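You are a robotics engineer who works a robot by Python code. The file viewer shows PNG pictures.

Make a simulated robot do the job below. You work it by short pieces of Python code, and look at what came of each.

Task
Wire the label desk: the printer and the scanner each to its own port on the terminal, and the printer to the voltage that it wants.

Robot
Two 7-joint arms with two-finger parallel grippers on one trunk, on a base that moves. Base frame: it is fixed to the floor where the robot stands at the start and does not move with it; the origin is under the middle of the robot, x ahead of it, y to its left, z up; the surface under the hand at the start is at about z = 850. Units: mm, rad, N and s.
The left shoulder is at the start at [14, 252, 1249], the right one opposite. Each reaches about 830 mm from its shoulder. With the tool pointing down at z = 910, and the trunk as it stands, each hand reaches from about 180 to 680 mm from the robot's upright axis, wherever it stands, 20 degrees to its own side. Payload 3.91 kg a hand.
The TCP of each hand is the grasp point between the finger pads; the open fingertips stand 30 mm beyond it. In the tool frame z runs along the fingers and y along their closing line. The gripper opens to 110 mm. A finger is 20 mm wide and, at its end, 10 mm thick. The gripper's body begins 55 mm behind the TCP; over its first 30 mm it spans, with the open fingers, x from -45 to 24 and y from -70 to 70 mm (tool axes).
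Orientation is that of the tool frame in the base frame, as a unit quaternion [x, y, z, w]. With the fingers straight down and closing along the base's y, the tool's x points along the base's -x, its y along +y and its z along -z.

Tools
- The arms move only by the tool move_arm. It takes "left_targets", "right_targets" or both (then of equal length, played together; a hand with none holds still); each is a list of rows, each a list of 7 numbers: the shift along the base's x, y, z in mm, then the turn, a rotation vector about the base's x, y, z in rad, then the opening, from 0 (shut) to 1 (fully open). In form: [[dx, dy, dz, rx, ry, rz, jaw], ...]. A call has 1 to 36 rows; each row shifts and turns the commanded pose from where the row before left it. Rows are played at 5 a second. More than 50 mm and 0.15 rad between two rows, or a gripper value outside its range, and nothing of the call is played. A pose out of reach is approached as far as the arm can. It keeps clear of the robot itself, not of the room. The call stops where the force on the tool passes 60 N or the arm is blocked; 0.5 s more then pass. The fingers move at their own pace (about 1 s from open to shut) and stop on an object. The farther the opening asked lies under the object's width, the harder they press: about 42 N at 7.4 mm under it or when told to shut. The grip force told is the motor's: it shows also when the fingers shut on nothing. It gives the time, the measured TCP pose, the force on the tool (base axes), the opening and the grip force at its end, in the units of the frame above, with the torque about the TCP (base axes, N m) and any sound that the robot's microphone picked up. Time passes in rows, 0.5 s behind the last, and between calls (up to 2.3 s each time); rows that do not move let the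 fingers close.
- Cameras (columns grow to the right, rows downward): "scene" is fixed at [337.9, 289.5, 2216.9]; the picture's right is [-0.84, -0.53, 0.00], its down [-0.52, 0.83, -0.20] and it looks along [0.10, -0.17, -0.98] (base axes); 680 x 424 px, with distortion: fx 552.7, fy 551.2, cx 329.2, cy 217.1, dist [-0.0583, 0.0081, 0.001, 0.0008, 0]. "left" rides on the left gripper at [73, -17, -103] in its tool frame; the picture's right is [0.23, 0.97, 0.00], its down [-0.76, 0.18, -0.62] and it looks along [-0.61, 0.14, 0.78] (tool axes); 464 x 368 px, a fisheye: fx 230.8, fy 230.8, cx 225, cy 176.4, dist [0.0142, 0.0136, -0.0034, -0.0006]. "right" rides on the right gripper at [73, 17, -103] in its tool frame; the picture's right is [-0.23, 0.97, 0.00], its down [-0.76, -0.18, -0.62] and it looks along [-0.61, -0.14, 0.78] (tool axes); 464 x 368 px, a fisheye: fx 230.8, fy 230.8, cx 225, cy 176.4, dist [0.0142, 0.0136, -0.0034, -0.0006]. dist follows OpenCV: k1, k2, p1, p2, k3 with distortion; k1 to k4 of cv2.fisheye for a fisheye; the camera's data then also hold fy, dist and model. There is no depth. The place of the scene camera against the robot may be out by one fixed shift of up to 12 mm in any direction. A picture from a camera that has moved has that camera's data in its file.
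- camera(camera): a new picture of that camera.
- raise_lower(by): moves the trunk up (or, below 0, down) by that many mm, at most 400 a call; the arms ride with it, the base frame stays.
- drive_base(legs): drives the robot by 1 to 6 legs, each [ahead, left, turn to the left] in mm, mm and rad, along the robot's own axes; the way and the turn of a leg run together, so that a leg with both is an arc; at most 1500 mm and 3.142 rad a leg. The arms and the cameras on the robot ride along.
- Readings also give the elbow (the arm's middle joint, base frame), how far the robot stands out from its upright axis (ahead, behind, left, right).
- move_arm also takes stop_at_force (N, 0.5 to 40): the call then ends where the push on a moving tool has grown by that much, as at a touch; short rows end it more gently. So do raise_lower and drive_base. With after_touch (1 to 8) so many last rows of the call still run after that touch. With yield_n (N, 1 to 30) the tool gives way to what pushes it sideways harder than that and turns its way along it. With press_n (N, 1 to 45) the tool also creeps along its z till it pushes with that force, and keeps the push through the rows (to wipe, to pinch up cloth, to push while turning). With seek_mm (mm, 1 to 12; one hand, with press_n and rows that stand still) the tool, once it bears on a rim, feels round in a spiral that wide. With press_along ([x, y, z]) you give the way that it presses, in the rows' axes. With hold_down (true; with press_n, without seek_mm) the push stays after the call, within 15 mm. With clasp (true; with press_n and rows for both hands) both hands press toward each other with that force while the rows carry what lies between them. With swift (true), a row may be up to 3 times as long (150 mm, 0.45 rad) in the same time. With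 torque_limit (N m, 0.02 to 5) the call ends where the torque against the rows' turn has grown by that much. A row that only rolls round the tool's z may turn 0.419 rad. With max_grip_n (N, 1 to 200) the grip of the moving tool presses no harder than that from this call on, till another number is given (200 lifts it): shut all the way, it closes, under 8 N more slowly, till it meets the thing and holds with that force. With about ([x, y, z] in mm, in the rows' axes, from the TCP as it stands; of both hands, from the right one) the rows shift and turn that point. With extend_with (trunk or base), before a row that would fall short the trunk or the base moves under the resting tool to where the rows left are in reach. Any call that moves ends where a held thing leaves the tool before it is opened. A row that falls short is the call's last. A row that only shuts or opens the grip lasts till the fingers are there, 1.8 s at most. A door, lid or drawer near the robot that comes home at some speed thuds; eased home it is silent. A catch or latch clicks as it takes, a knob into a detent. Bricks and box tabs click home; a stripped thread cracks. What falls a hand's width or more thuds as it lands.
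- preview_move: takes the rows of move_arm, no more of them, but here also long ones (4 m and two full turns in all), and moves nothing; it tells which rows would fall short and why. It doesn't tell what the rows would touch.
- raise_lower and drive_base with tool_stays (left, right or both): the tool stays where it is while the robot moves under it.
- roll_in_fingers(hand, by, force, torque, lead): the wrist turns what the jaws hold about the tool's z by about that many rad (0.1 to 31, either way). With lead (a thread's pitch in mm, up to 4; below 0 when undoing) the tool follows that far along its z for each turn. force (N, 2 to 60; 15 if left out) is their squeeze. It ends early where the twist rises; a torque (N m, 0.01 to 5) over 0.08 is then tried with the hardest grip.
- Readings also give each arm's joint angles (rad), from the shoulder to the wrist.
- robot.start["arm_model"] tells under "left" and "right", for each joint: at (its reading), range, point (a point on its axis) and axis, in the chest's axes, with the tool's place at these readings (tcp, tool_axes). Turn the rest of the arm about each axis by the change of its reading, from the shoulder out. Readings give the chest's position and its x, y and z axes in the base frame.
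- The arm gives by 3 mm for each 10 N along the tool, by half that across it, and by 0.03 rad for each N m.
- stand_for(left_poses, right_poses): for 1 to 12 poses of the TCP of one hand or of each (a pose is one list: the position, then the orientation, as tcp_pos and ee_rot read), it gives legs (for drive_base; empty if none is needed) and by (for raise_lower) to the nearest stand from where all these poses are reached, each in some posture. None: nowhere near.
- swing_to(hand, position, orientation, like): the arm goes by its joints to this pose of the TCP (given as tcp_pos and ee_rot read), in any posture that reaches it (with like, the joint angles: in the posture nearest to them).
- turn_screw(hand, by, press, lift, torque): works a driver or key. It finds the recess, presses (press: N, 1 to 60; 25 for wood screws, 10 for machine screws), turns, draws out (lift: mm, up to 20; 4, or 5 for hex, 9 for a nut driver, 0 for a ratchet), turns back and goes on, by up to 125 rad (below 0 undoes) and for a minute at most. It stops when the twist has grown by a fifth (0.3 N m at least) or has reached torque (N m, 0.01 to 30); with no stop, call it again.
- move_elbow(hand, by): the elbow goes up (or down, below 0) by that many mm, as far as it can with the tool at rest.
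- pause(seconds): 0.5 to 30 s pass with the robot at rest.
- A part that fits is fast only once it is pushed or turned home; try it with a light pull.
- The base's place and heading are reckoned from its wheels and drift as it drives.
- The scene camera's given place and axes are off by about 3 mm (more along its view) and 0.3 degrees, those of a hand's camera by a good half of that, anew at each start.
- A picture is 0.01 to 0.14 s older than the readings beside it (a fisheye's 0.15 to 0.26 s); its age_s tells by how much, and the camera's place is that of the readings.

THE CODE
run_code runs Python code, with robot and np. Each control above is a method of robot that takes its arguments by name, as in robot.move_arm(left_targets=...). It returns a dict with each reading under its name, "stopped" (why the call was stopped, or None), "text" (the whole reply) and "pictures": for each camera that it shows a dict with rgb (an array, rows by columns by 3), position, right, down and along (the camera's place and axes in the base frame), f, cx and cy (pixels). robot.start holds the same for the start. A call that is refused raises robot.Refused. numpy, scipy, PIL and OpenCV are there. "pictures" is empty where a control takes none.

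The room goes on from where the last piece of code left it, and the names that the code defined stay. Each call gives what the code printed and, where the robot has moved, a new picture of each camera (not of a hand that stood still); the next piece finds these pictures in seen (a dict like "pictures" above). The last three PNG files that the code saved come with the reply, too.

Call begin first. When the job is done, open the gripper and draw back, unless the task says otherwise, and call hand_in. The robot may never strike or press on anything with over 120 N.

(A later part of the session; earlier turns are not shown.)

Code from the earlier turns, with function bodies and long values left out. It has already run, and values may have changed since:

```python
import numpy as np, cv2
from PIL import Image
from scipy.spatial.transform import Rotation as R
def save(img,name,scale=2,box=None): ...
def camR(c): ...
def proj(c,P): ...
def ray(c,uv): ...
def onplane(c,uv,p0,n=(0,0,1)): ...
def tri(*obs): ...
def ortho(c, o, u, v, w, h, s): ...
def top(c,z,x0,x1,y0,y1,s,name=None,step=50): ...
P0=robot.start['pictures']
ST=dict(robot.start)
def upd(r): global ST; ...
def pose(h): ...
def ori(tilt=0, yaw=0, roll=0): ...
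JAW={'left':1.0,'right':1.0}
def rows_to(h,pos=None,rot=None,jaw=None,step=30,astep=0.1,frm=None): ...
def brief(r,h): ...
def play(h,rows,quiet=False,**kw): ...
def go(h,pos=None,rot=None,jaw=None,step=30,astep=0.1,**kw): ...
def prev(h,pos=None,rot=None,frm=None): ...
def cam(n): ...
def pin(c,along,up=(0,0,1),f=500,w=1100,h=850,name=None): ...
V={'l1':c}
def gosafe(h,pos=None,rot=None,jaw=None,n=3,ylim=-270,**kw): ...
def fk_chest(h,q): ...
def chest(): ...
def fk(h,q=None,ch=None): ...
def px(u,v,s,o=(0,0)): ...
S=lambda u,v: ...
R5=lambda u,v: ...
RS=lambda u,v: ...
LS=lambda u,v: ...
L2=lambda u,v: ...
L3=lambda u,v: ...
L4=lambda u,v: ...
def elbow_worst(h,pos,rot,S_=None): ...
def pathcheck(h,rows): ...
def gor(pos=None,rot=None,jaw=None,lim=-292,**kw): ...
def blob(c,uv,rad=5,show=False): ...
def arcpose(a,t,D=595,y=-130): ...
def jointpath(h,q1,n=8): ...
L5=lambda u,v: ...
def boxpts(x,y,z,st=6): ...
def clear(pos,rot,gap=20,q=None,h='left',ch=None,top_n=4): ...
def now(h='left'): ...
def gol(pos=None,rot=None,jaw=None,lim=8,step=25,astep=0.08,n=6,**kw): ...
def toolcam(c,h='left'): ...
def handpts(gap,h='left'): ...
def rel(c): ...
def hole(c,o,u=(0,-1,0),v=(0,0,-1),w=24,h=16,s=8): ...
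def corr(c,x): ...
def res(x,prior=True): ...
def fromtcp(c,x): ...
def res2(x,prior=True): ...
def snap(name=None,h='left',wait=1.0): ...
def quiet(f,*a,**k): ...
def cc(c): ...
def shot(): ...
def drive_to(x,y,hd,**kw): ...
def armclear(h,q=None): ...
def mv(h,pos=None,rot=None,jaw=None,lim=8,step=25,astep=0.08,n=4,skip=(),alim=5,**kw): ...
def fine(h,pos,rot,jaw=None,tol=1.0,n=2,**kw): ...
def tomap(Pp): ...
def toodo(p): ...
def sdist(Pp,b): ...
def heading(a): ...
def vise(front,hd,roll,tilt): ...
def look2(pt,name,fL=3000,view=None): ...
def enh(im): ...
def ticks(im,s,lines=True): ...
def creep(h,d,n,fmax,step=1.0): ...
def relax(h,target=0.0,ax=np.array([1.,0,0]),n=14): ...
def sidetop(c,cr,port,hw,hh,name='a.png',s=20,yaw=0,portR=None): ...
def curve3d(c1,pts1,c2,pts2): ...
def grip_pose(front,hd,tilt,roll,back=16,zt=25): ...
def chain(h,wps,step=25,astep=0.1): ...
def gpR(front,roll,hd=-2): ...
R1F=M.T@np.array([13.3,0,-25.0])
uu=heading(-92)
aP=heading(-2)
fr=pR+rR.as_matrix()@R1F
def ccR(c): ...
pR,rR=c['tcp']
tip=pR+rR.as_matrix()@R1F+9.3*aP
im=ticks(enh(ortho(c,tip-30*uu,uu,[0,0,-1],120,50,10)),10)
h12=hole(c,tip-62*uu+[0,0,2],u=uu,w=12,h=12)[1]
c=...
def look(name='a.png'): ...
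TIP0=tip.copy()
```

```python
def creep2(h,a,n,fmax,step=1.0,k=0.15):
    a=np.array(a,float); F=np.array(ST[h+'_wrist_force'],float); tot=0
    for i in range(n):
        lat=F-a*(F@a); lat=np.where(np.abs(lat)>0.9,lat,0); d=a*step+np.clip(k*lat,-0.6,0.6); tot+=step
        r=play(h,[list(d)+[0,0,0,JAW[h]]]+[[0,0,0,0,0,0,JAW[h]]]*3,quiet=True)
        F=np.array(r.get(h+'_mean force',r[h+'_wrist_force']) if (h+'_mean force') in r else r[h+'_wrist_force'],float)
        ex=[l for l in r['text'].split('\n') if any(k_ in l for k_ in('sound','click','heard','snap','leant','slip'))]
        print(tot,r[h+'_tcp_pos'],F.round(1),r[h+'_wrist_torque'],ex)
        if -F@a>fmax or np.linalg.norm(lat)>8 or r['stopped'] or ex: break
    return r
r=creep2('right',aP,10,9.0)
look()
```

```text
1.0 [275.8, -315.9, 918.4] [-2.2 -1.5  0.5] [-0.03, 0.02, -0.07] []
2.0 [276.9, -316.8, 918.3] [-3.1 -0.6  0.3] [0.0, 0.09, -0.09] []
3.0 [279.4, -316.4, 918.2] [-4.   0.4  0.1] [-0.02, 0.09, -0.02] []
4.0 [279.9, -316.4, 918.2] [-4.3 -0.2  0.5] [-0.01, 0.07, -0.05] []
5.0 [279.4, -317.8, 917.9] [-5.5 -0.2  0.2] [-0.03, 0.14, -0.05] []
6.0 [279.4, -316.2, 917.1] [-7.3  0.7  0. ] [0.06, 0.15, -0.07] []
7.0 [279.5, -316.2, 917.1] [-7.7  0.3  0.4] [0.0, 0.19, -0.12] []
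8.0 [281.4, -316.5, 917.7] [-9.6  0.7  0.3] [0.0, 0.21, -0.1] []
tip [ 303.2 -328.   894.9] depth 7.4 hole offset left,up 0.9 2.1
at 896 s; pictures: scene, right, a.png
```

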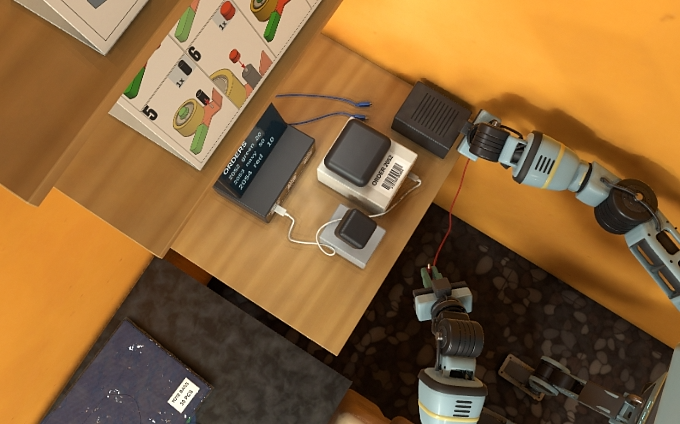

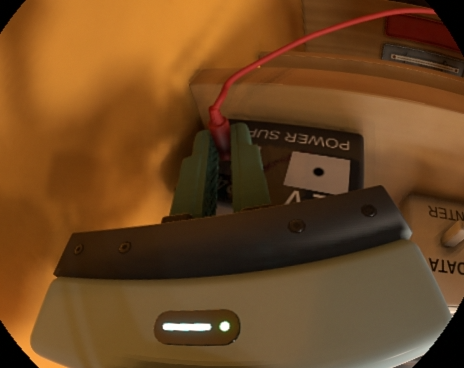

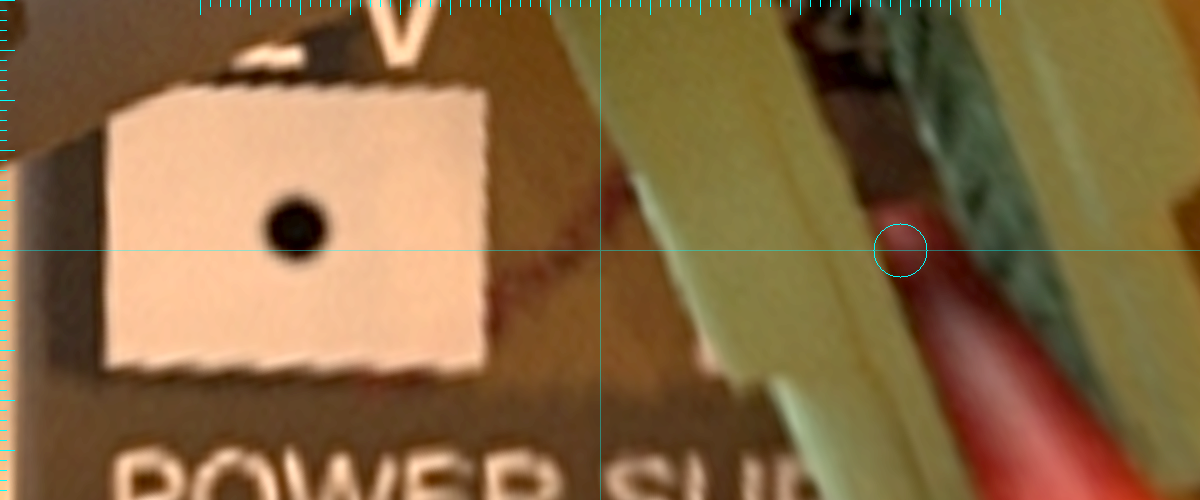

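```python
r=creep2('right',aP,6,13.5,0.7)
look()
```

```text
0.7 [283.2, -316.6, 918.4] [-9.3  0.6  0.2] [0.02, 0.17, -0.07] []
1.4 [283.5, -316.1, 918.0] [-8.5 -1.2  0.5] [-0.03, 0.15, -0.09] ['heard: snap']
tip [ 305.4 -327.6  895.2] depth 9.6 hole offset left,up 1.3 1.1
at 898 s; pictures: scene, a.png
```

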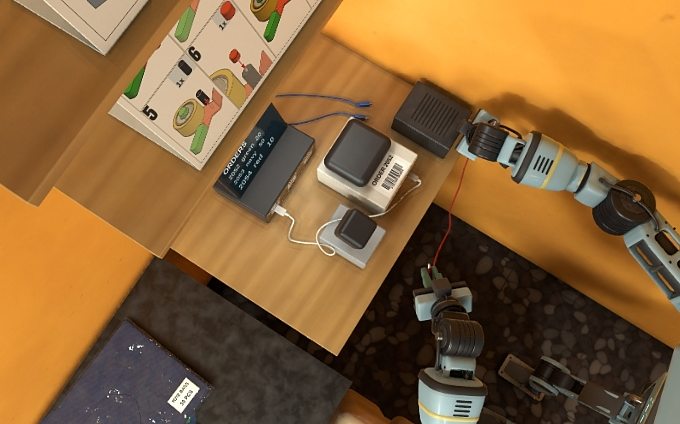

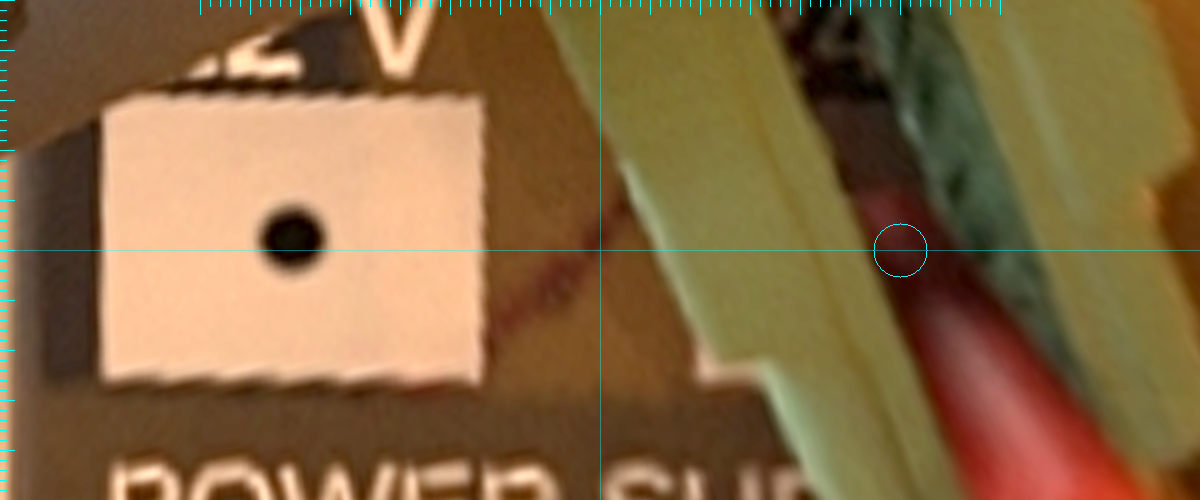

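```python
r=creep2('right',aP,3,11.5,0.6)
for i in range(14):
    r=play('right',[list(-0.6*aP)+[0,0,0,0]]+[[0]*7]*3,quiet=True); F=np.array(r['right_mean force'])
    print(i,r['right_tcp_pos'],F.round(1),[l for l in r['text'].split('\n') if 'heard' in l])
    if F@aP>2.0: break
look()
```

```text
0.6 [283.7, -316.1, 918.0] [-7.8 -0.5  0.3] [0.01, 0.19, -0.13] []
1.2 [286.3, -316.0, 918.4] [-8.1 -0.8  0.3] [0.01, 0.2, -0.09] []
1.7999999999999998 [286.6, -316.2, 918.4] [-9.4  1.1  0.7] [0.01, 0.2, -0.12] []
0 [286.6, -316.2, 918.4] [-8.3 -0.2  0.3] []
1 [286.5, -316.2, 918.3] [-5.  -1.9  0.1] []
2 [286.5, -316.2, 918.3] [-4.5 -2.5  0.2] []
3 [286.5, -316.2, 918.3] [-2.3 -1.2 -1.7] []
4 [286.3, -316.2, 918.2] [ 1.7 -2.3 -2. ] []
5 [286.3, -316.2, 918.2] [ 1.6 -2.6 -2.4] []
6 [286.2, -316.3, 918.2] [ 3.5 -1.9 -2.2] []
tip [ 308.4 -327.6  895.5] depth 12.6 hole offset left,up 0.9 2.0
at 908 s; pictures: scene, a.png
```

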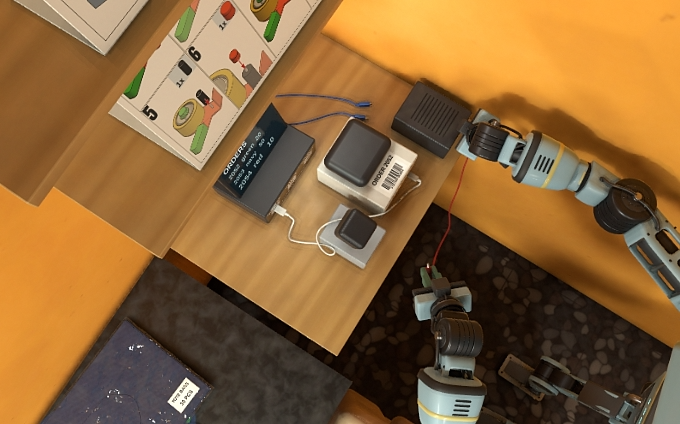

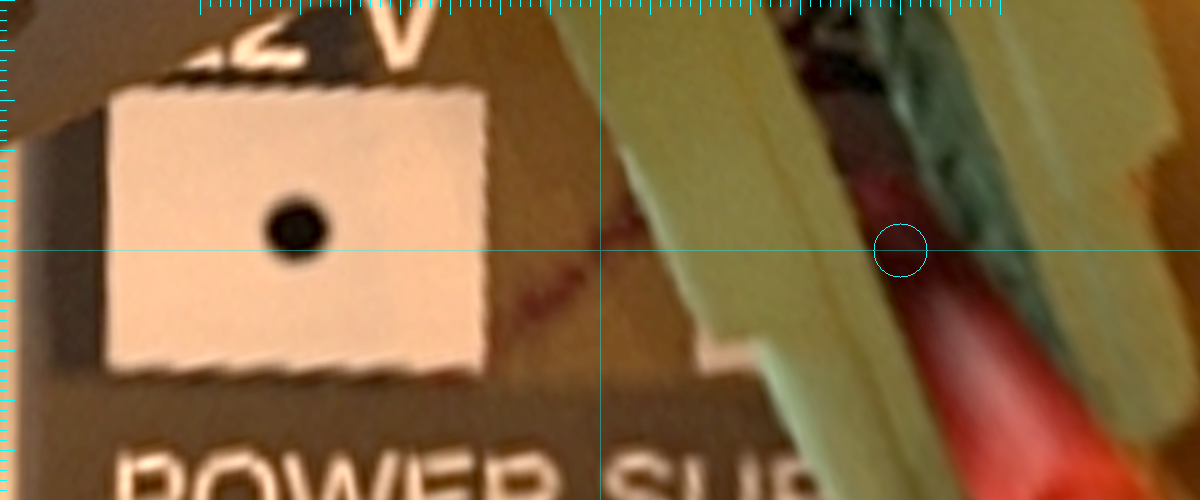

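```python
r=play('right',[list(1.5*aP+[0,-0.3,-0.3])+[0,0,0,0]]+[[0]*7]*3,quiet=True); print(r['right_mean force'])
r=play('right',[[0,0,0,0,0,0,0.19]]*5,quiet=True); print(r['right_finger_gap'],r['right_wrist_force'])
pR,rR=pose('right'); zt=rR.as_matrix()[:,2]
mv('right',pR-22*zt+[1,0,0],rR,lim=-15,step=5,stop_at_force=5)
c=snap('pq','right',0.7); save(c['rgb'],'a.png',5,(160,70,340,220))
mv('right',pose('right')[0]+[6,45,35],rR,lim=-8,step=10)
c=snap('pr','right',0.7); save(c['rgb'],'b.png',5,(110,50,290,200))
```

```text
[1.56, -2.26, 0.31]
20.7 [-0.8, -0.2, -0.4]
right [283.8, -307.0, 937.9] F [-0.1, -1.0, -0.3] gap 20.7 elb [-63.0, -251.6, 1114.1] [(2, 'fing', 'psu'), (39, 'body', 'wallR')]
right [287.4, -260.5, 971.4] F [0.4, 0.1, -0.7] gap 20.7 elb [-54.6, -234.9, 1132.0] [(12, 'fing', 'psu'), (62, 'fore', 'wallR')]
at 916 s; pictures: scene, right, a.png, b.png
```

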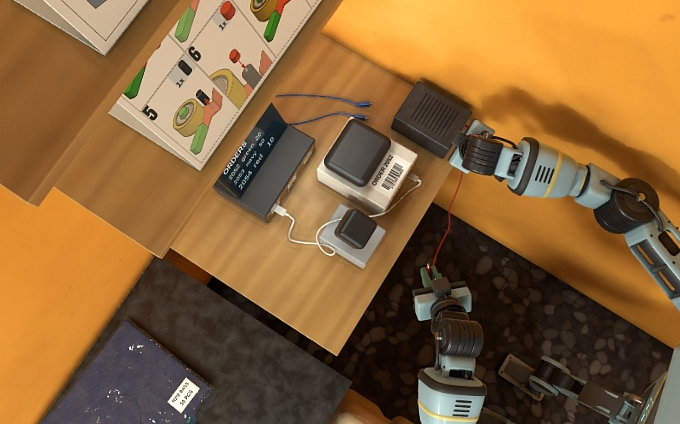

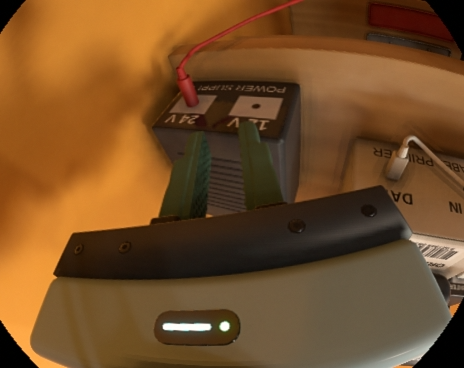

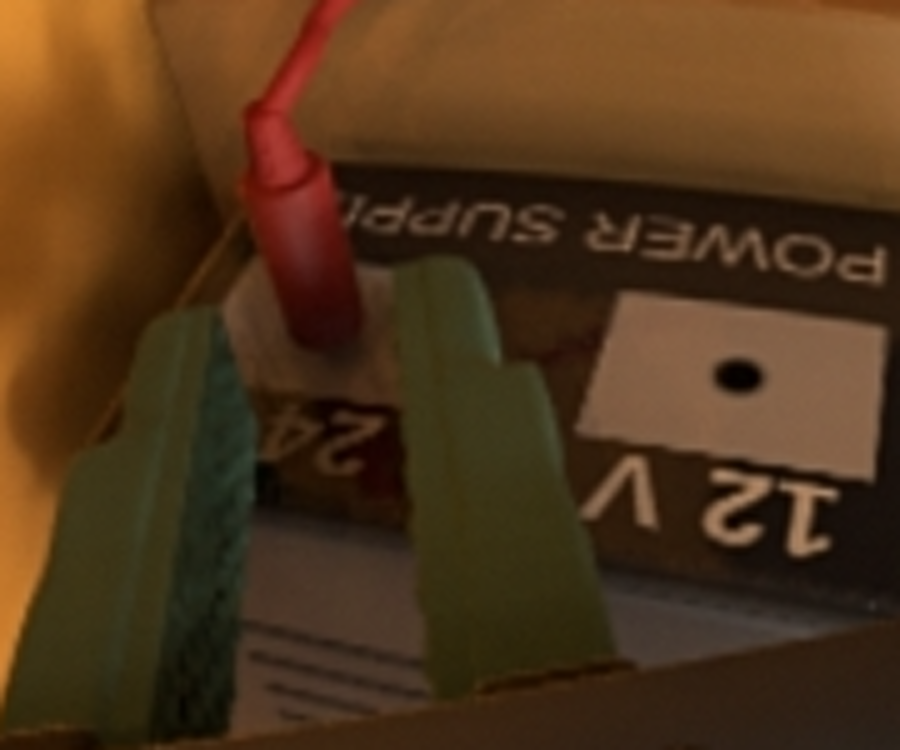

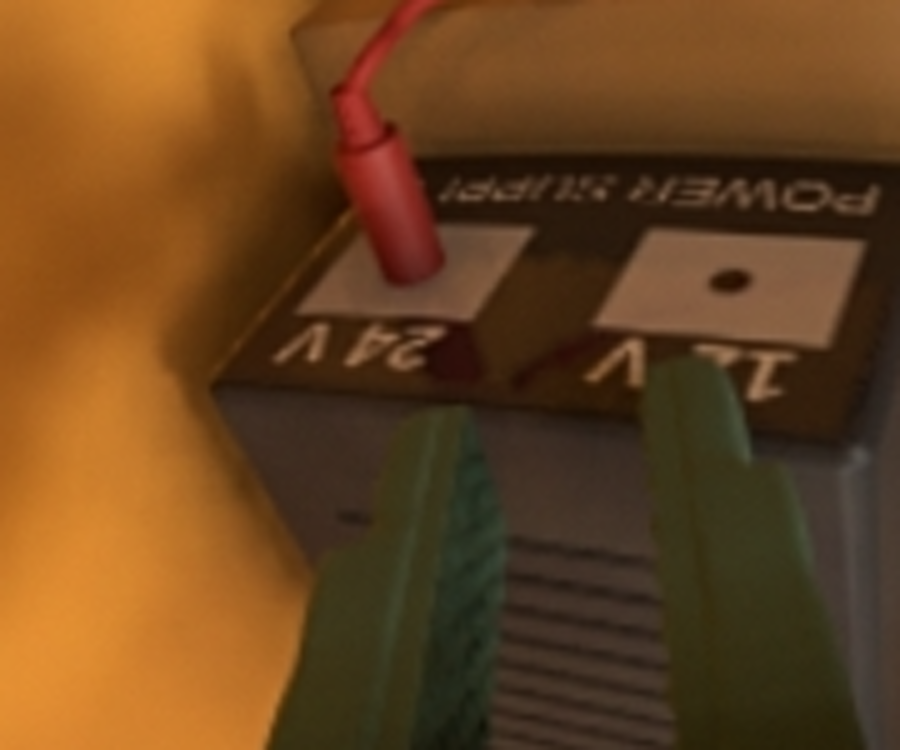

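```python
c=ccR(V['pr']); o=TIP0+[3,5,0]
im=ticks(enh(ortho(c,o-25*uu,uu,[0,0,-1],120,50,10)),10); Image.fromarray(im).save('a.png')
print(c['position'])
s0=P0['scene']['rgb'].astype(float); s1=cam('scene')['rgb'].astype(float)
box=(380,70,490,170)
Image.fromarray(np.hstack([cv2.resize(x[box[1]:box[3],box[0]:box[2]].astype(np.uint8),None,fx=5,fy=5,interpolation=cv2.INTER_CUBIC) for x in (V['s4']['rgb'],s1)])).save('b.png')
```

```text
[ 194.5 -206.6 1039.9]
at 916 s; pictures: a.png, b.png
```

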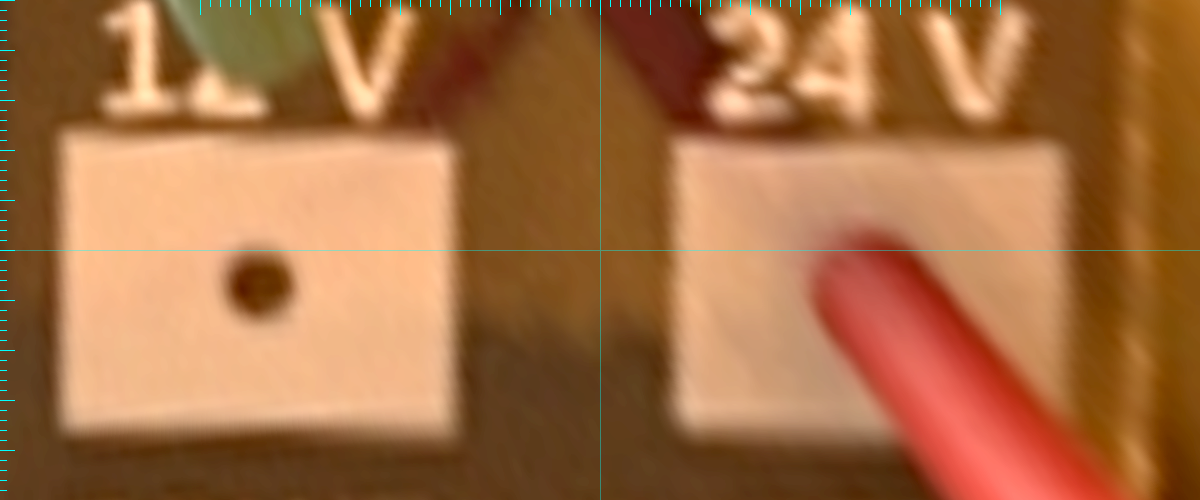

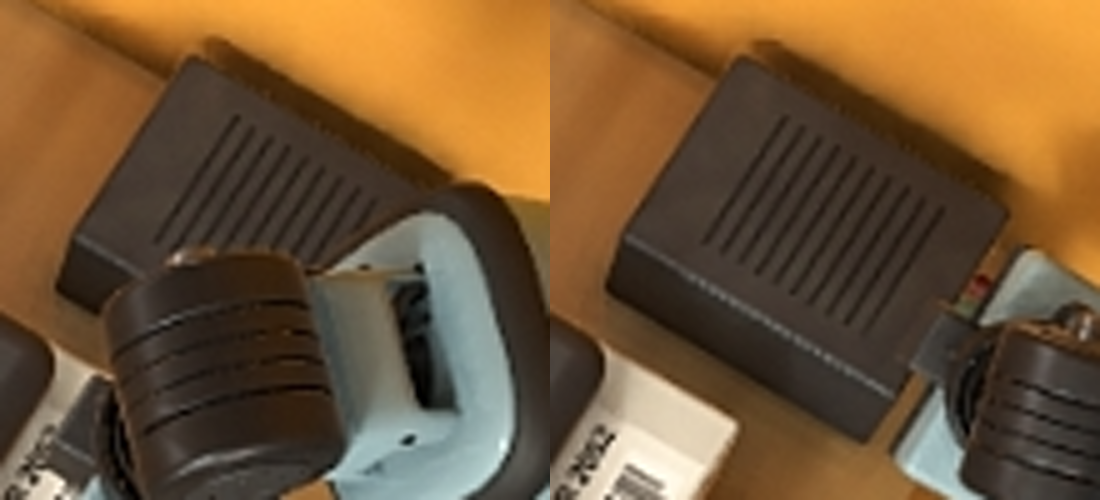

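```python
mv('right',[305,-170,1070],ori(22,-5),step=15)
mv('right',[319,-35,1175],ori(30,0),jaw=0.1,step=15)
print(elbow_worst('right',*pose('right')),ST['right_elbow'])
mv('left',[200,45,1010],ori(25,-25),step=15)
drive_to(-350,75,-0.02)
print(pose('left')[0],ST['right_elbow'],now('left'),now('right'))
drive_to(-232,72,-0.02,tool_stays='left')
print(pose('left')[0],ST['right_elbow'],ST['left_elbow'],now('left'),now('right'))
c=snap('q1','left',1); save(c['rgb'],'a.png',2)
```

```text
right [305.7, -171.2, 1071.5] F [0.6, 0.2, 0.1] gap 20.7 elb [-52.8, -233.9, 1161.8] [(64, 'fore', 'wallR'), (69, 'upper', 'wallR')]
right [319.9, -35.3, 1175.6] F [0.5, -0.4, 0.6] gap 10.8 elb [-29.2, -155.3, 1220.6] [(114, 'fing', 'head'), (143, 'fore', 'wallR')]
{'D': 605, 'ymin': -165, 'W': array([ 225.,  -34., 1340.])} [-29.2, -155.3, 1220.6]
left [199.8, 45.9, 1008.6] F [0.4, 0.4, 0.0] gap 10.8 elb [-21.0, 349.3, 1135.5] [(121, 'fing', 'scn'), (121, 'fore', 'chair')]
drive None [-349.5, 71.9, -0.019] dt 1.9 [752.0, 283.0, 313.0, 404.0] []
[ 252.6  -61.  1008.8] [18.5, -260.5, 1216.2] [(83, 'body', 'head'), (94, 'fing', 'prn'), (106, 'fing', 'scn'), (113, 'fing', 'head')] [(40, 'fore', 'wallR'), (45, 'upper', 'wallR'), (160, 'fing', 'lid'), (174, 'body', 'wallR')]
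drive None [-229.9, 73.5, -0.024] dt 2.9 [752.0, 283.0, 309.0, 404.0] []
[ 256.3  -61.1 1008.1] [139.8, -259.3, 1214.6] [165.7, 275.4, 1118.0] [(80, 'body', 'head'), (90, 'fing', 'prn'), (103, 'fing', 'scn'), (110, 'fing', 'head')] [(41, 'fore', 'wallR'), (46, 'upper', 'wallR'), (123, 'fore', 'shelf'), (124, 'wrist', 'shelf')]
at 931 s; pictures: scene, right, left, a.png
```

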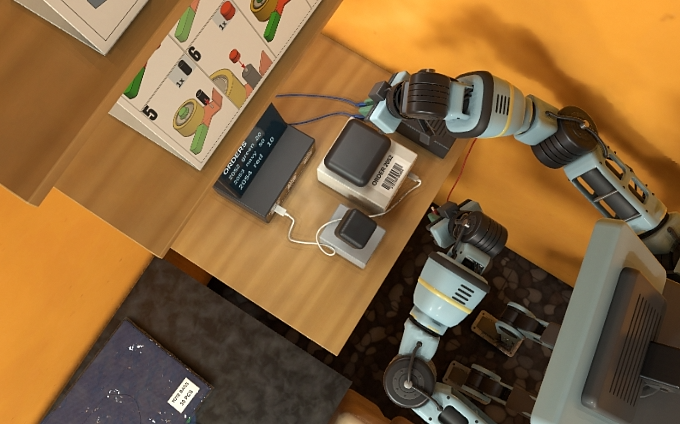

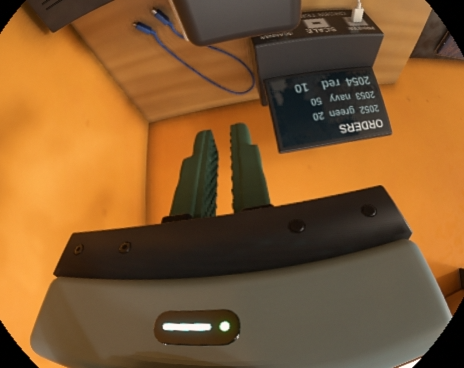

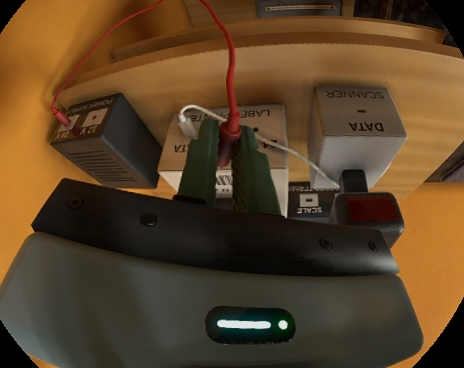

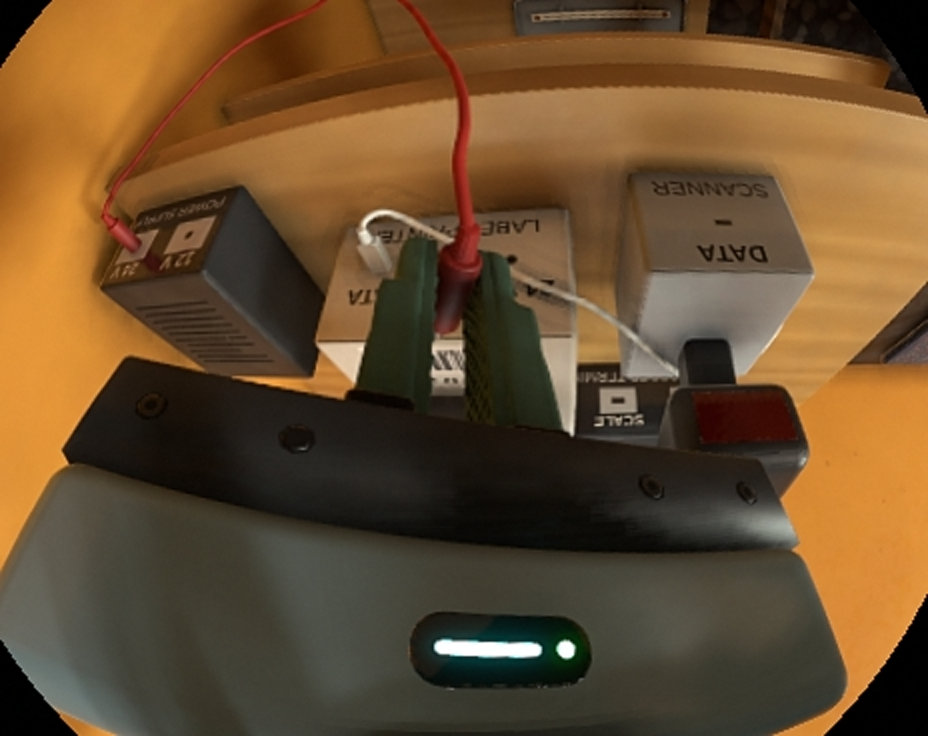

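```python
R2F=ori(14,0).as_matrix().T@np.array([16.3,0,-17.0]); print(R2F)
def gpL(front,hd=-2,roll=0):
    rt=R.from_rotvec(heading(hd)*np.radians(roll))*ori(14,hd); return np.array(front)-rt.as_matrix()@R2F,rt
pa,ra=gpL([310,-105,930]); pb,rb=gpL([315,-20,893]); pc,rc=gpL([366,-62,895])
print(chain('left',[(pa,ra),(pb,rb),(pc-[25,0,0],rc),(pc+[5,0,0],rc)])); print(clear(pc,rc,11,h='left',top_n=6))
mv('left',pa,ra,step=15); snap('q2','left',1)
mv('left',pb,rb,step=15); snap('q3','left',1)
ims=[ticks(enh(ortho(cc(V[k]),[366,-62,895],uu,[0,0,-1],110,50,7)),7) for k in('q1','q2','q3')]
Image.fromarray(np.vstack(ims)).save('a.png')
```

```text
[-11.70314811   0.          20.43835424]
([5, 9, 11, 13], "left hand would fall short: row 5 (row 5: the arm would meet the robot's body; short by 3.0 mm and 0.017 rad; another posture of the arm reaches the last pose; with extend_with the robot looks for a place from which the rows are in reach)", None)
[(-1, 'fing', 'prn'), (22, 'body', 'prn'), (24, 'body', 'head'), (31, 'fing', 'desk'), (34, 'wrist', 'head'), (38, 'body', 'scn')]
left [293.9, -102.2, 949.8] F [0.0, 0.1, -0.2] gap 10.8 elb [138.1, 186.0, 1104.9] [(53, 'fing', 'prn'), (69, 'fing', 'desk')]
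left [298.4, -22.1, 907.4] F [-0.1, -0.9, -0.5] gap 10.8 elb [153.8, 270.4, 1071.1] [(26, 'body', 'head'), (27, 'fing', 'desk')]
at 937 s; pictures: scene, left, a.png
```

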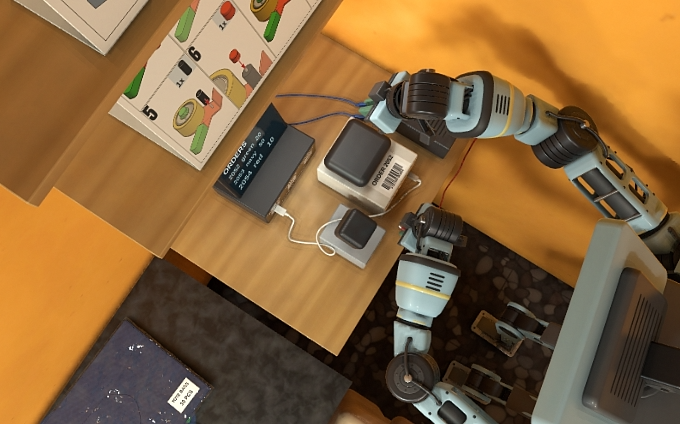

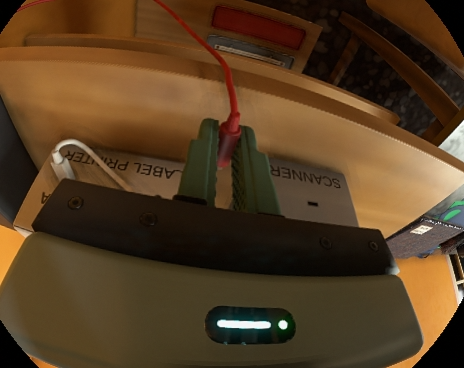

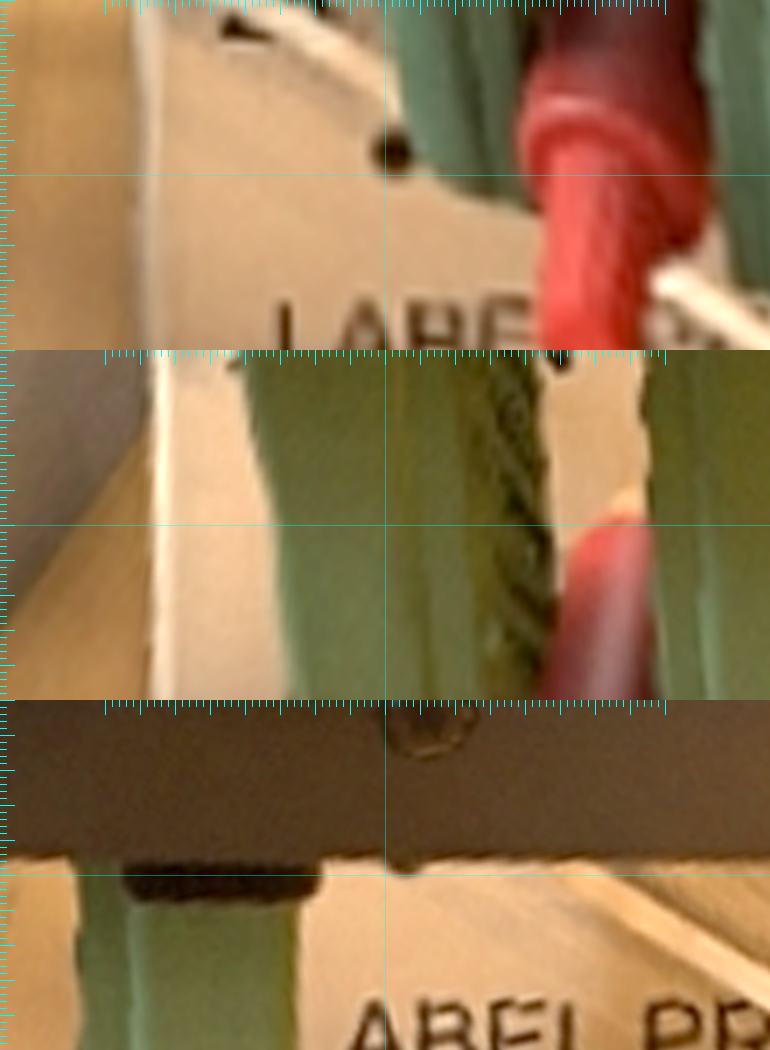

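```python
pa,ra=gpL([335,-55,895]); mv('left',pa,ra,step=10)
pa,ra=gpL([348,-69,895]); mv('left',pa,ra,step=5,lim=5); fine('left',pa,ra)
c=cc(snap('q4','left',1)); pL,rL_=c['tcp']; M=rL_.as_matrix(); ax=M@(ori(14,0).as_matrix().T@[1,0,0]); fr=pL+M@R2F
im=cv2.resize(enh(c['rgb'][105:205,185:265]),None,fx=9,fy=9,interpolation=cv2.INTER_CUBIC)
for d,rad in ((-29.5,6),(0,6),(8,2.75),(-41,2.8)):
    th=np.linspace(0,2*np.pi,40); e2=np.cross(ax,M[:,1])
    P_=fr+d*ax+rad*(np.outer(np.cos(th),M[:,1])+np.outer(np.sin(th),e2))
    q=((proj(c,P_)-[185,105]+0.5)*9).astype(np.int32); cv2.polylines(im,[q],True,(0,255,255),1)
Image.fromarray(im).save('a.png')
Image.fromarray(ticks(enh(ortho(c,[369.5,-64,895],uu,[0,0,-1],60,50,14)),14)).save('b.png'); print(fr)
```

```text
left [317.2, -53.1, 912.5] F [-0.2, 0.6, -0.7] gap 10.8 elb [149.2, 231.2, 1083.6] [(22, 'body', 'head'), (31, 'fing', 'prn')]
left [331.2, -67.6, 913.9] F [-0.8, 0.0, 0.1] gap 10.8 elb [140.6, 204.2, 1087.4] [(17, 'fing', 'prn'), (29, 'body', 'prn')]
left fine [331.8, -68.5, 912.1] [-0.6, 0.3, 0.1]
[347.96618192 -69.09040003 895.17080636]
at 943 s; pictures: scene, left, a.png, b.png
```

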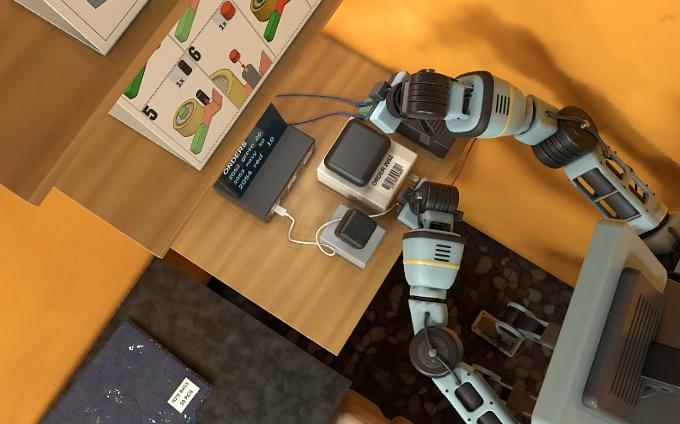

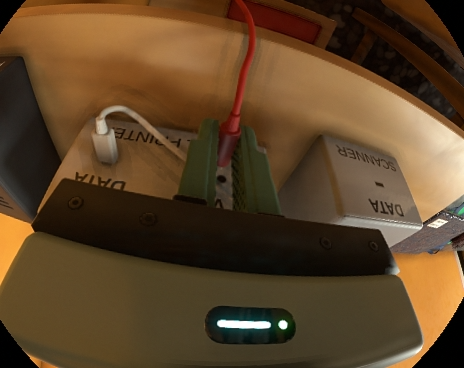

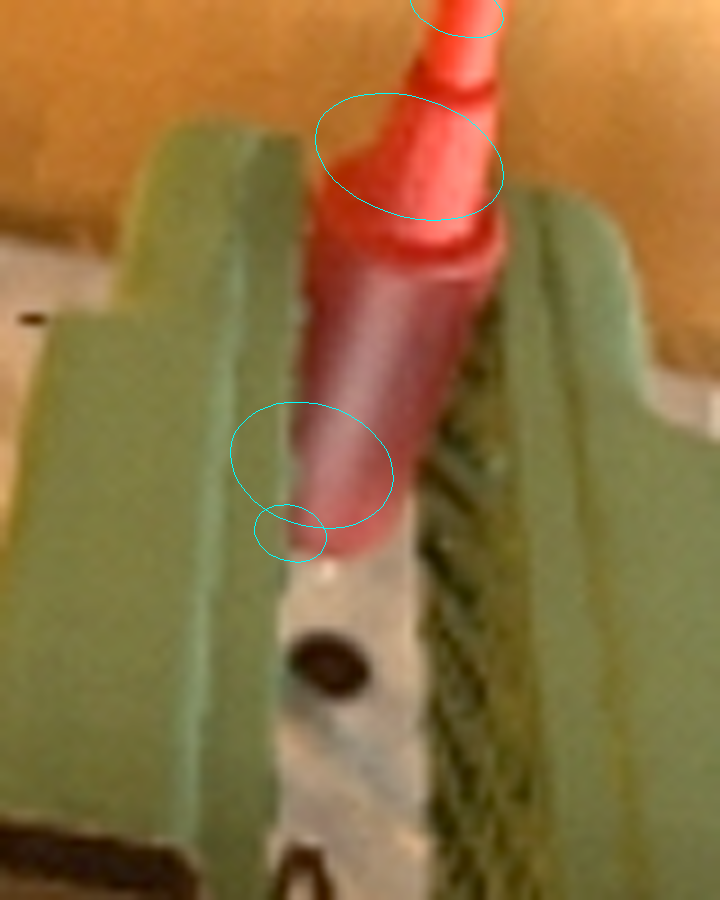

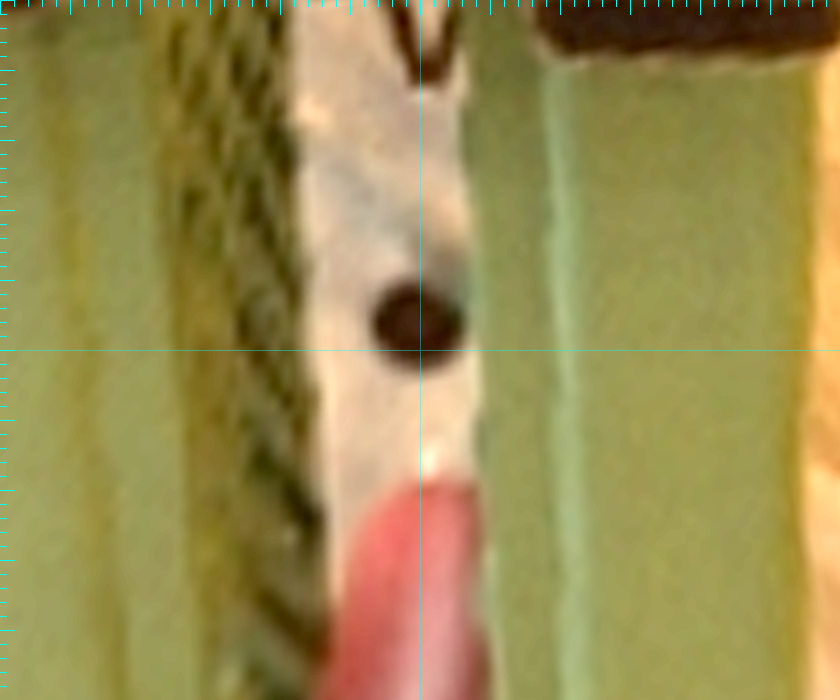

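```python
pa,ra=gpL([352,-64.3,894.8]); fine('left',pa,ra,tol=0.6)
r=creep2('left',aP,12,2.5,1.0)
def ccL(c):
    d=dict(cc(c)); d['cx']=d['cx']+1.3; d['cy']=d['cy']+3.3; return d
def lookL(name='a.png',x=None):
    c=ccL(snap('pp','left',0.7)); pL,rL_=c['tcp']; tip=pL+rL_.as_matrix()@R2F+9.3*aP; t2=tip.copy()
    if x is not None: t2+=aP*(x-tip[0])
    im=ticks(enh(ortho(c,t2,uu,[0,0,-1],70,56,12)),12); cv2.circle(im,(420,336),33,(0,255,255),1); Image.fromarray(im).save(name); print('tip',tip.round(1))
lookL()
```

```text
left fine [334.1, -63.7, 910.4] [0.5, 0.4, 0.7]
1.0 [336.4, -62.1, 910.8] [-0.1  0.1 -0.2] [0.03, 0.02, 0.02] []
2.0 [337.4, -63.3, 910.4] [ 0.2 -0.3 -0.1] [0.02, -0.02, 0.01] []
3.0 [338.2, -64.6, 911.1] [-0.1  0.3 -0.3] [0.02, 0.02, 0.0] []
4.0 [340.2, -63.2, 909.9] [ 0.1 -0.3 -0.2] [0.0, 0.01, -0.01] []
5.0 [338.6, -64.5, 910.5] [-0.2 -0.  -0.1] [-0.03, 0.03, 0.01] []
6.0 [340.4, -63.5, 910.8] [-0.2  0.  -0.2] [0.01, 0.0, 0.01] []
7.0 [342.2, -65.5, 911.0] [-0.6 -0.2 -0.2] [-0.01, 0.01, 0.01] []
8.0 [342.4, -64.9, 911.2] [-0.3  0.2 -0. ] [0.03, 0.02, 0.0] []
9.0 [343.7, -62.7, 910.1] [-0.4 -0.4 -0.2] [0.0, 0.0, 0.0] []
10.0 [343.8, -64.2, 912.5] [-2.8  0.5  2. ] [0.02, -0.02, -0.05] []
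tip [369.5 -65.1 895.6]
at 955 s; pictures: scene, left, a.png
```

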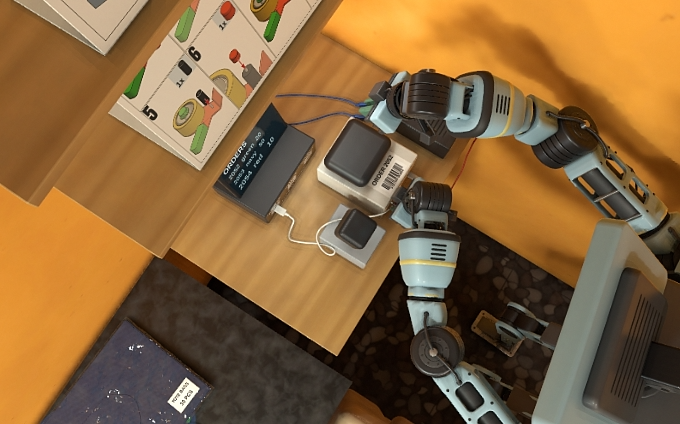

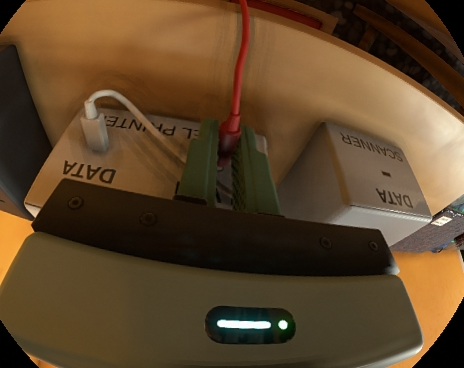

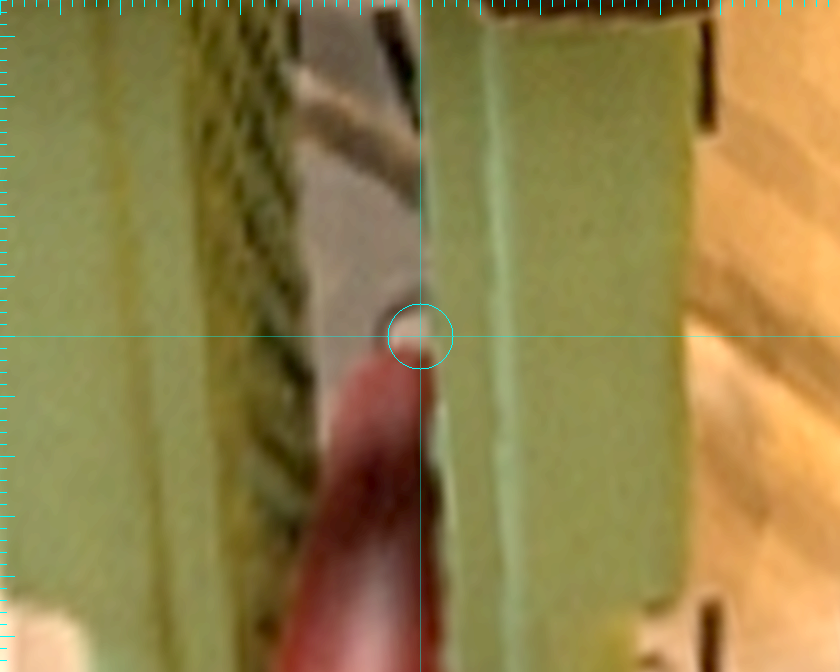

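```python
r=creep2('left',aP,14,12.5,0.8,k=0.25)
lookL(x=369.5)
```

```text
0.8 [343.8, -64.1, 912.5] [-1.8 -1.1  2.4] [0.0, -0.05, -0.03] []
1.6 [344.3, -64.3, 912.6] [-3.8 -0.1  1. ] [-0.01, 0.01, 0.04] []
2.4000000000000004 [344.5, -63.8, 912.2] [-4.4  0.2  0.8] [0.03, 0.07, 0.01] []
3.2 [347.0, -64.3, 911.9] [-5.4 -0.4  0.4] [0.01, 0.07, -0.01] []
4.0 [347.8, -64.3, 911.5] [-7.4  0.7  0.7] [-0.02, 0.07, 0.04] []
4.8 [347.8, -64.3, 911.5] [-7.7  0.6  1.4] [0.01, 0.08, 0.0] []
5.6 [347.3, -64.2, 911.6] [-8.8  3.   1.1] [0.02, 0.13, 0.06] []
6.3999999999999995 [347.6, -64.1, 911.7] [-9.8  0.9 -1.3] [0.02, 0.2, 0.03] []
7.199999999999999 [347.7, -64.1, 911.7] [-10.2   1.   -1.1] [0.0, 0.19, 0.0] []
7.999999999999999 [351.6, -63.4, 912.1] [-8.2  1.2  0.7] [0.01, 0.12, 0.02] []
8.799999999999999 [352.0, -63.3, 912.1] [-8.2 -1.1  0.8] [-0.04, 0.13, -0.01] ['heard: snap']
tip [377.5 -64.3 895. ]
at 966 s; pictures: scene, left, a.png
```

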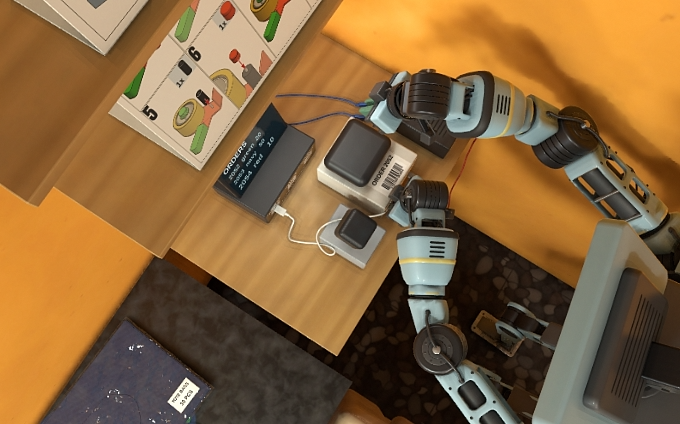

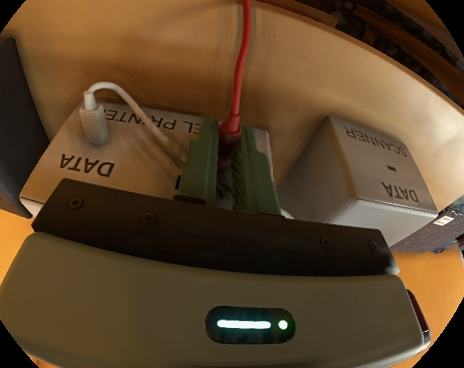

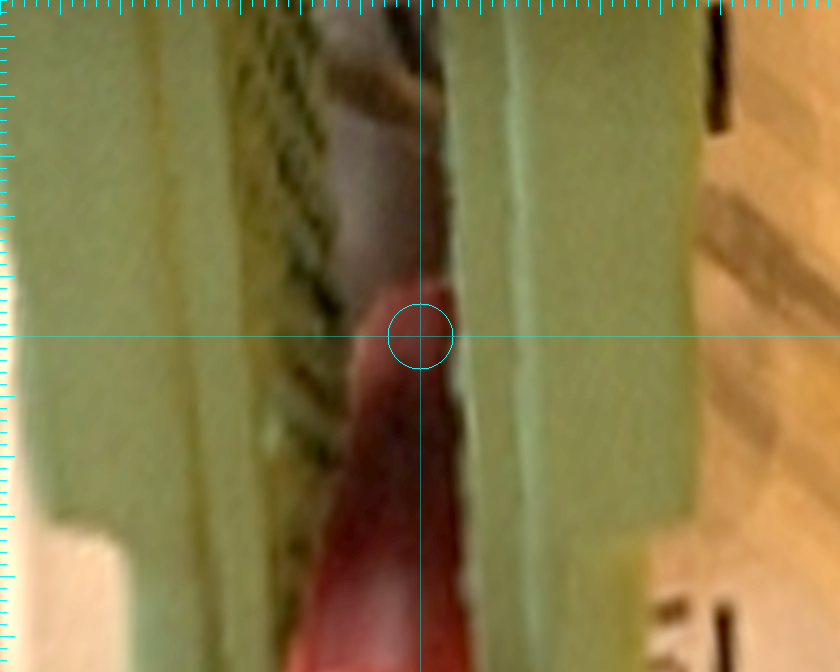

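```python
r=creep2('left',aP,5,12.0,0.6)
for i in range(16):
    r=play('left',[list(-0.6*aP)+[0,0,0,0]]+[[0]*7]*3,quiet=True); F=np.array(r['left_mean force'])
    print(i,r['left_tcp_pos'],F.round(1),[l for l in r['text'].split('\n') if 'heard' in l])
    if F@aP>2.0: break
r=play('left',[list(1.0*aP)+[0,0,0,0]]+[[0]*7]*3,quiet=True); print(r['left_mean force'])
r=play('left',[[0,0,0,0,0,0,0.2]]*5,quiet=True); print(r['left_finger_gap'],r['left_wrist_force'])
pL,rL_=pose('left'); zt=rL_.as_matrix()[:,2]
mv('left',pL-10*aP,rL_,lim=-15,step=4,stop_at_force=5)
c=snap('pq','left',0.7); save(c['rgb'],'a.png',6,(160,90,310,220))
```

```text
0.6 [351.7, -63.4, 913.1] [-8.3  0.8  0.8] [-0.01, 0.12, 0.01] []
1.2 [351.7, -63.4, 913.2] [-7.2 -0.1 -1.3] [0.03, 0.13, 0.0] []
1.7999999999999998 [351.9, -63.3, 913.1] [-8.3 -0.6  1. ] [0.0, 0.08, -0.04] []
2.4 [352.0, -63.3, 913.1] [-8.5 -0.9  0.7] [0.0, 0.11, -0.06] []
3.0 [352.1, -63.4, 913.2] [-11.9   0.8   1.1] [0.05, 0.21, 0.05] []
0 [352.1, -63.4, 913.2] [-8.8 -0.8  0.7] []
1 [352.1, -63.4, 913.2] [-8.4 -0.5  0.8] []
2 [352.1, -63.4, 913.2] [-7.1 -0.9 -1.2] []
3 [352.1, -63.4, 913.1] [-6.8 -0.3  0.9] []
4 [352.0, -63.4, 913.1] [-6.  -0.4  0.6] []
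5 [352.0, -63.3, 913.0] [-4.2 -1.6  2.6] []
6 [352.0, -63.4, 913.1] [-3.7  0.2  1. ] []
7 [351.9, -63.4, 913.0] [-0.6 -0.9  0.1] []
8 [351.9, -63.4, 913.0] [ 1.8 -0.4 -1.9] []
9 [351.9, -63.4, 913.0] [ 2.6 -1.1 -1.2] []
[0.95, 0.28, -0.35]
21.8 [0.7, -0.2, 0.1]
left [342.7, -62.9, 911.3] F [0.0, -0.1, 0.9] gap 21.8 elb [140.5, 206.1, 1093.6] [(6, 'fing', 'prn'), (23, 'body', 'prn')]
at 983 s; pictures: scene, left, a.png
```

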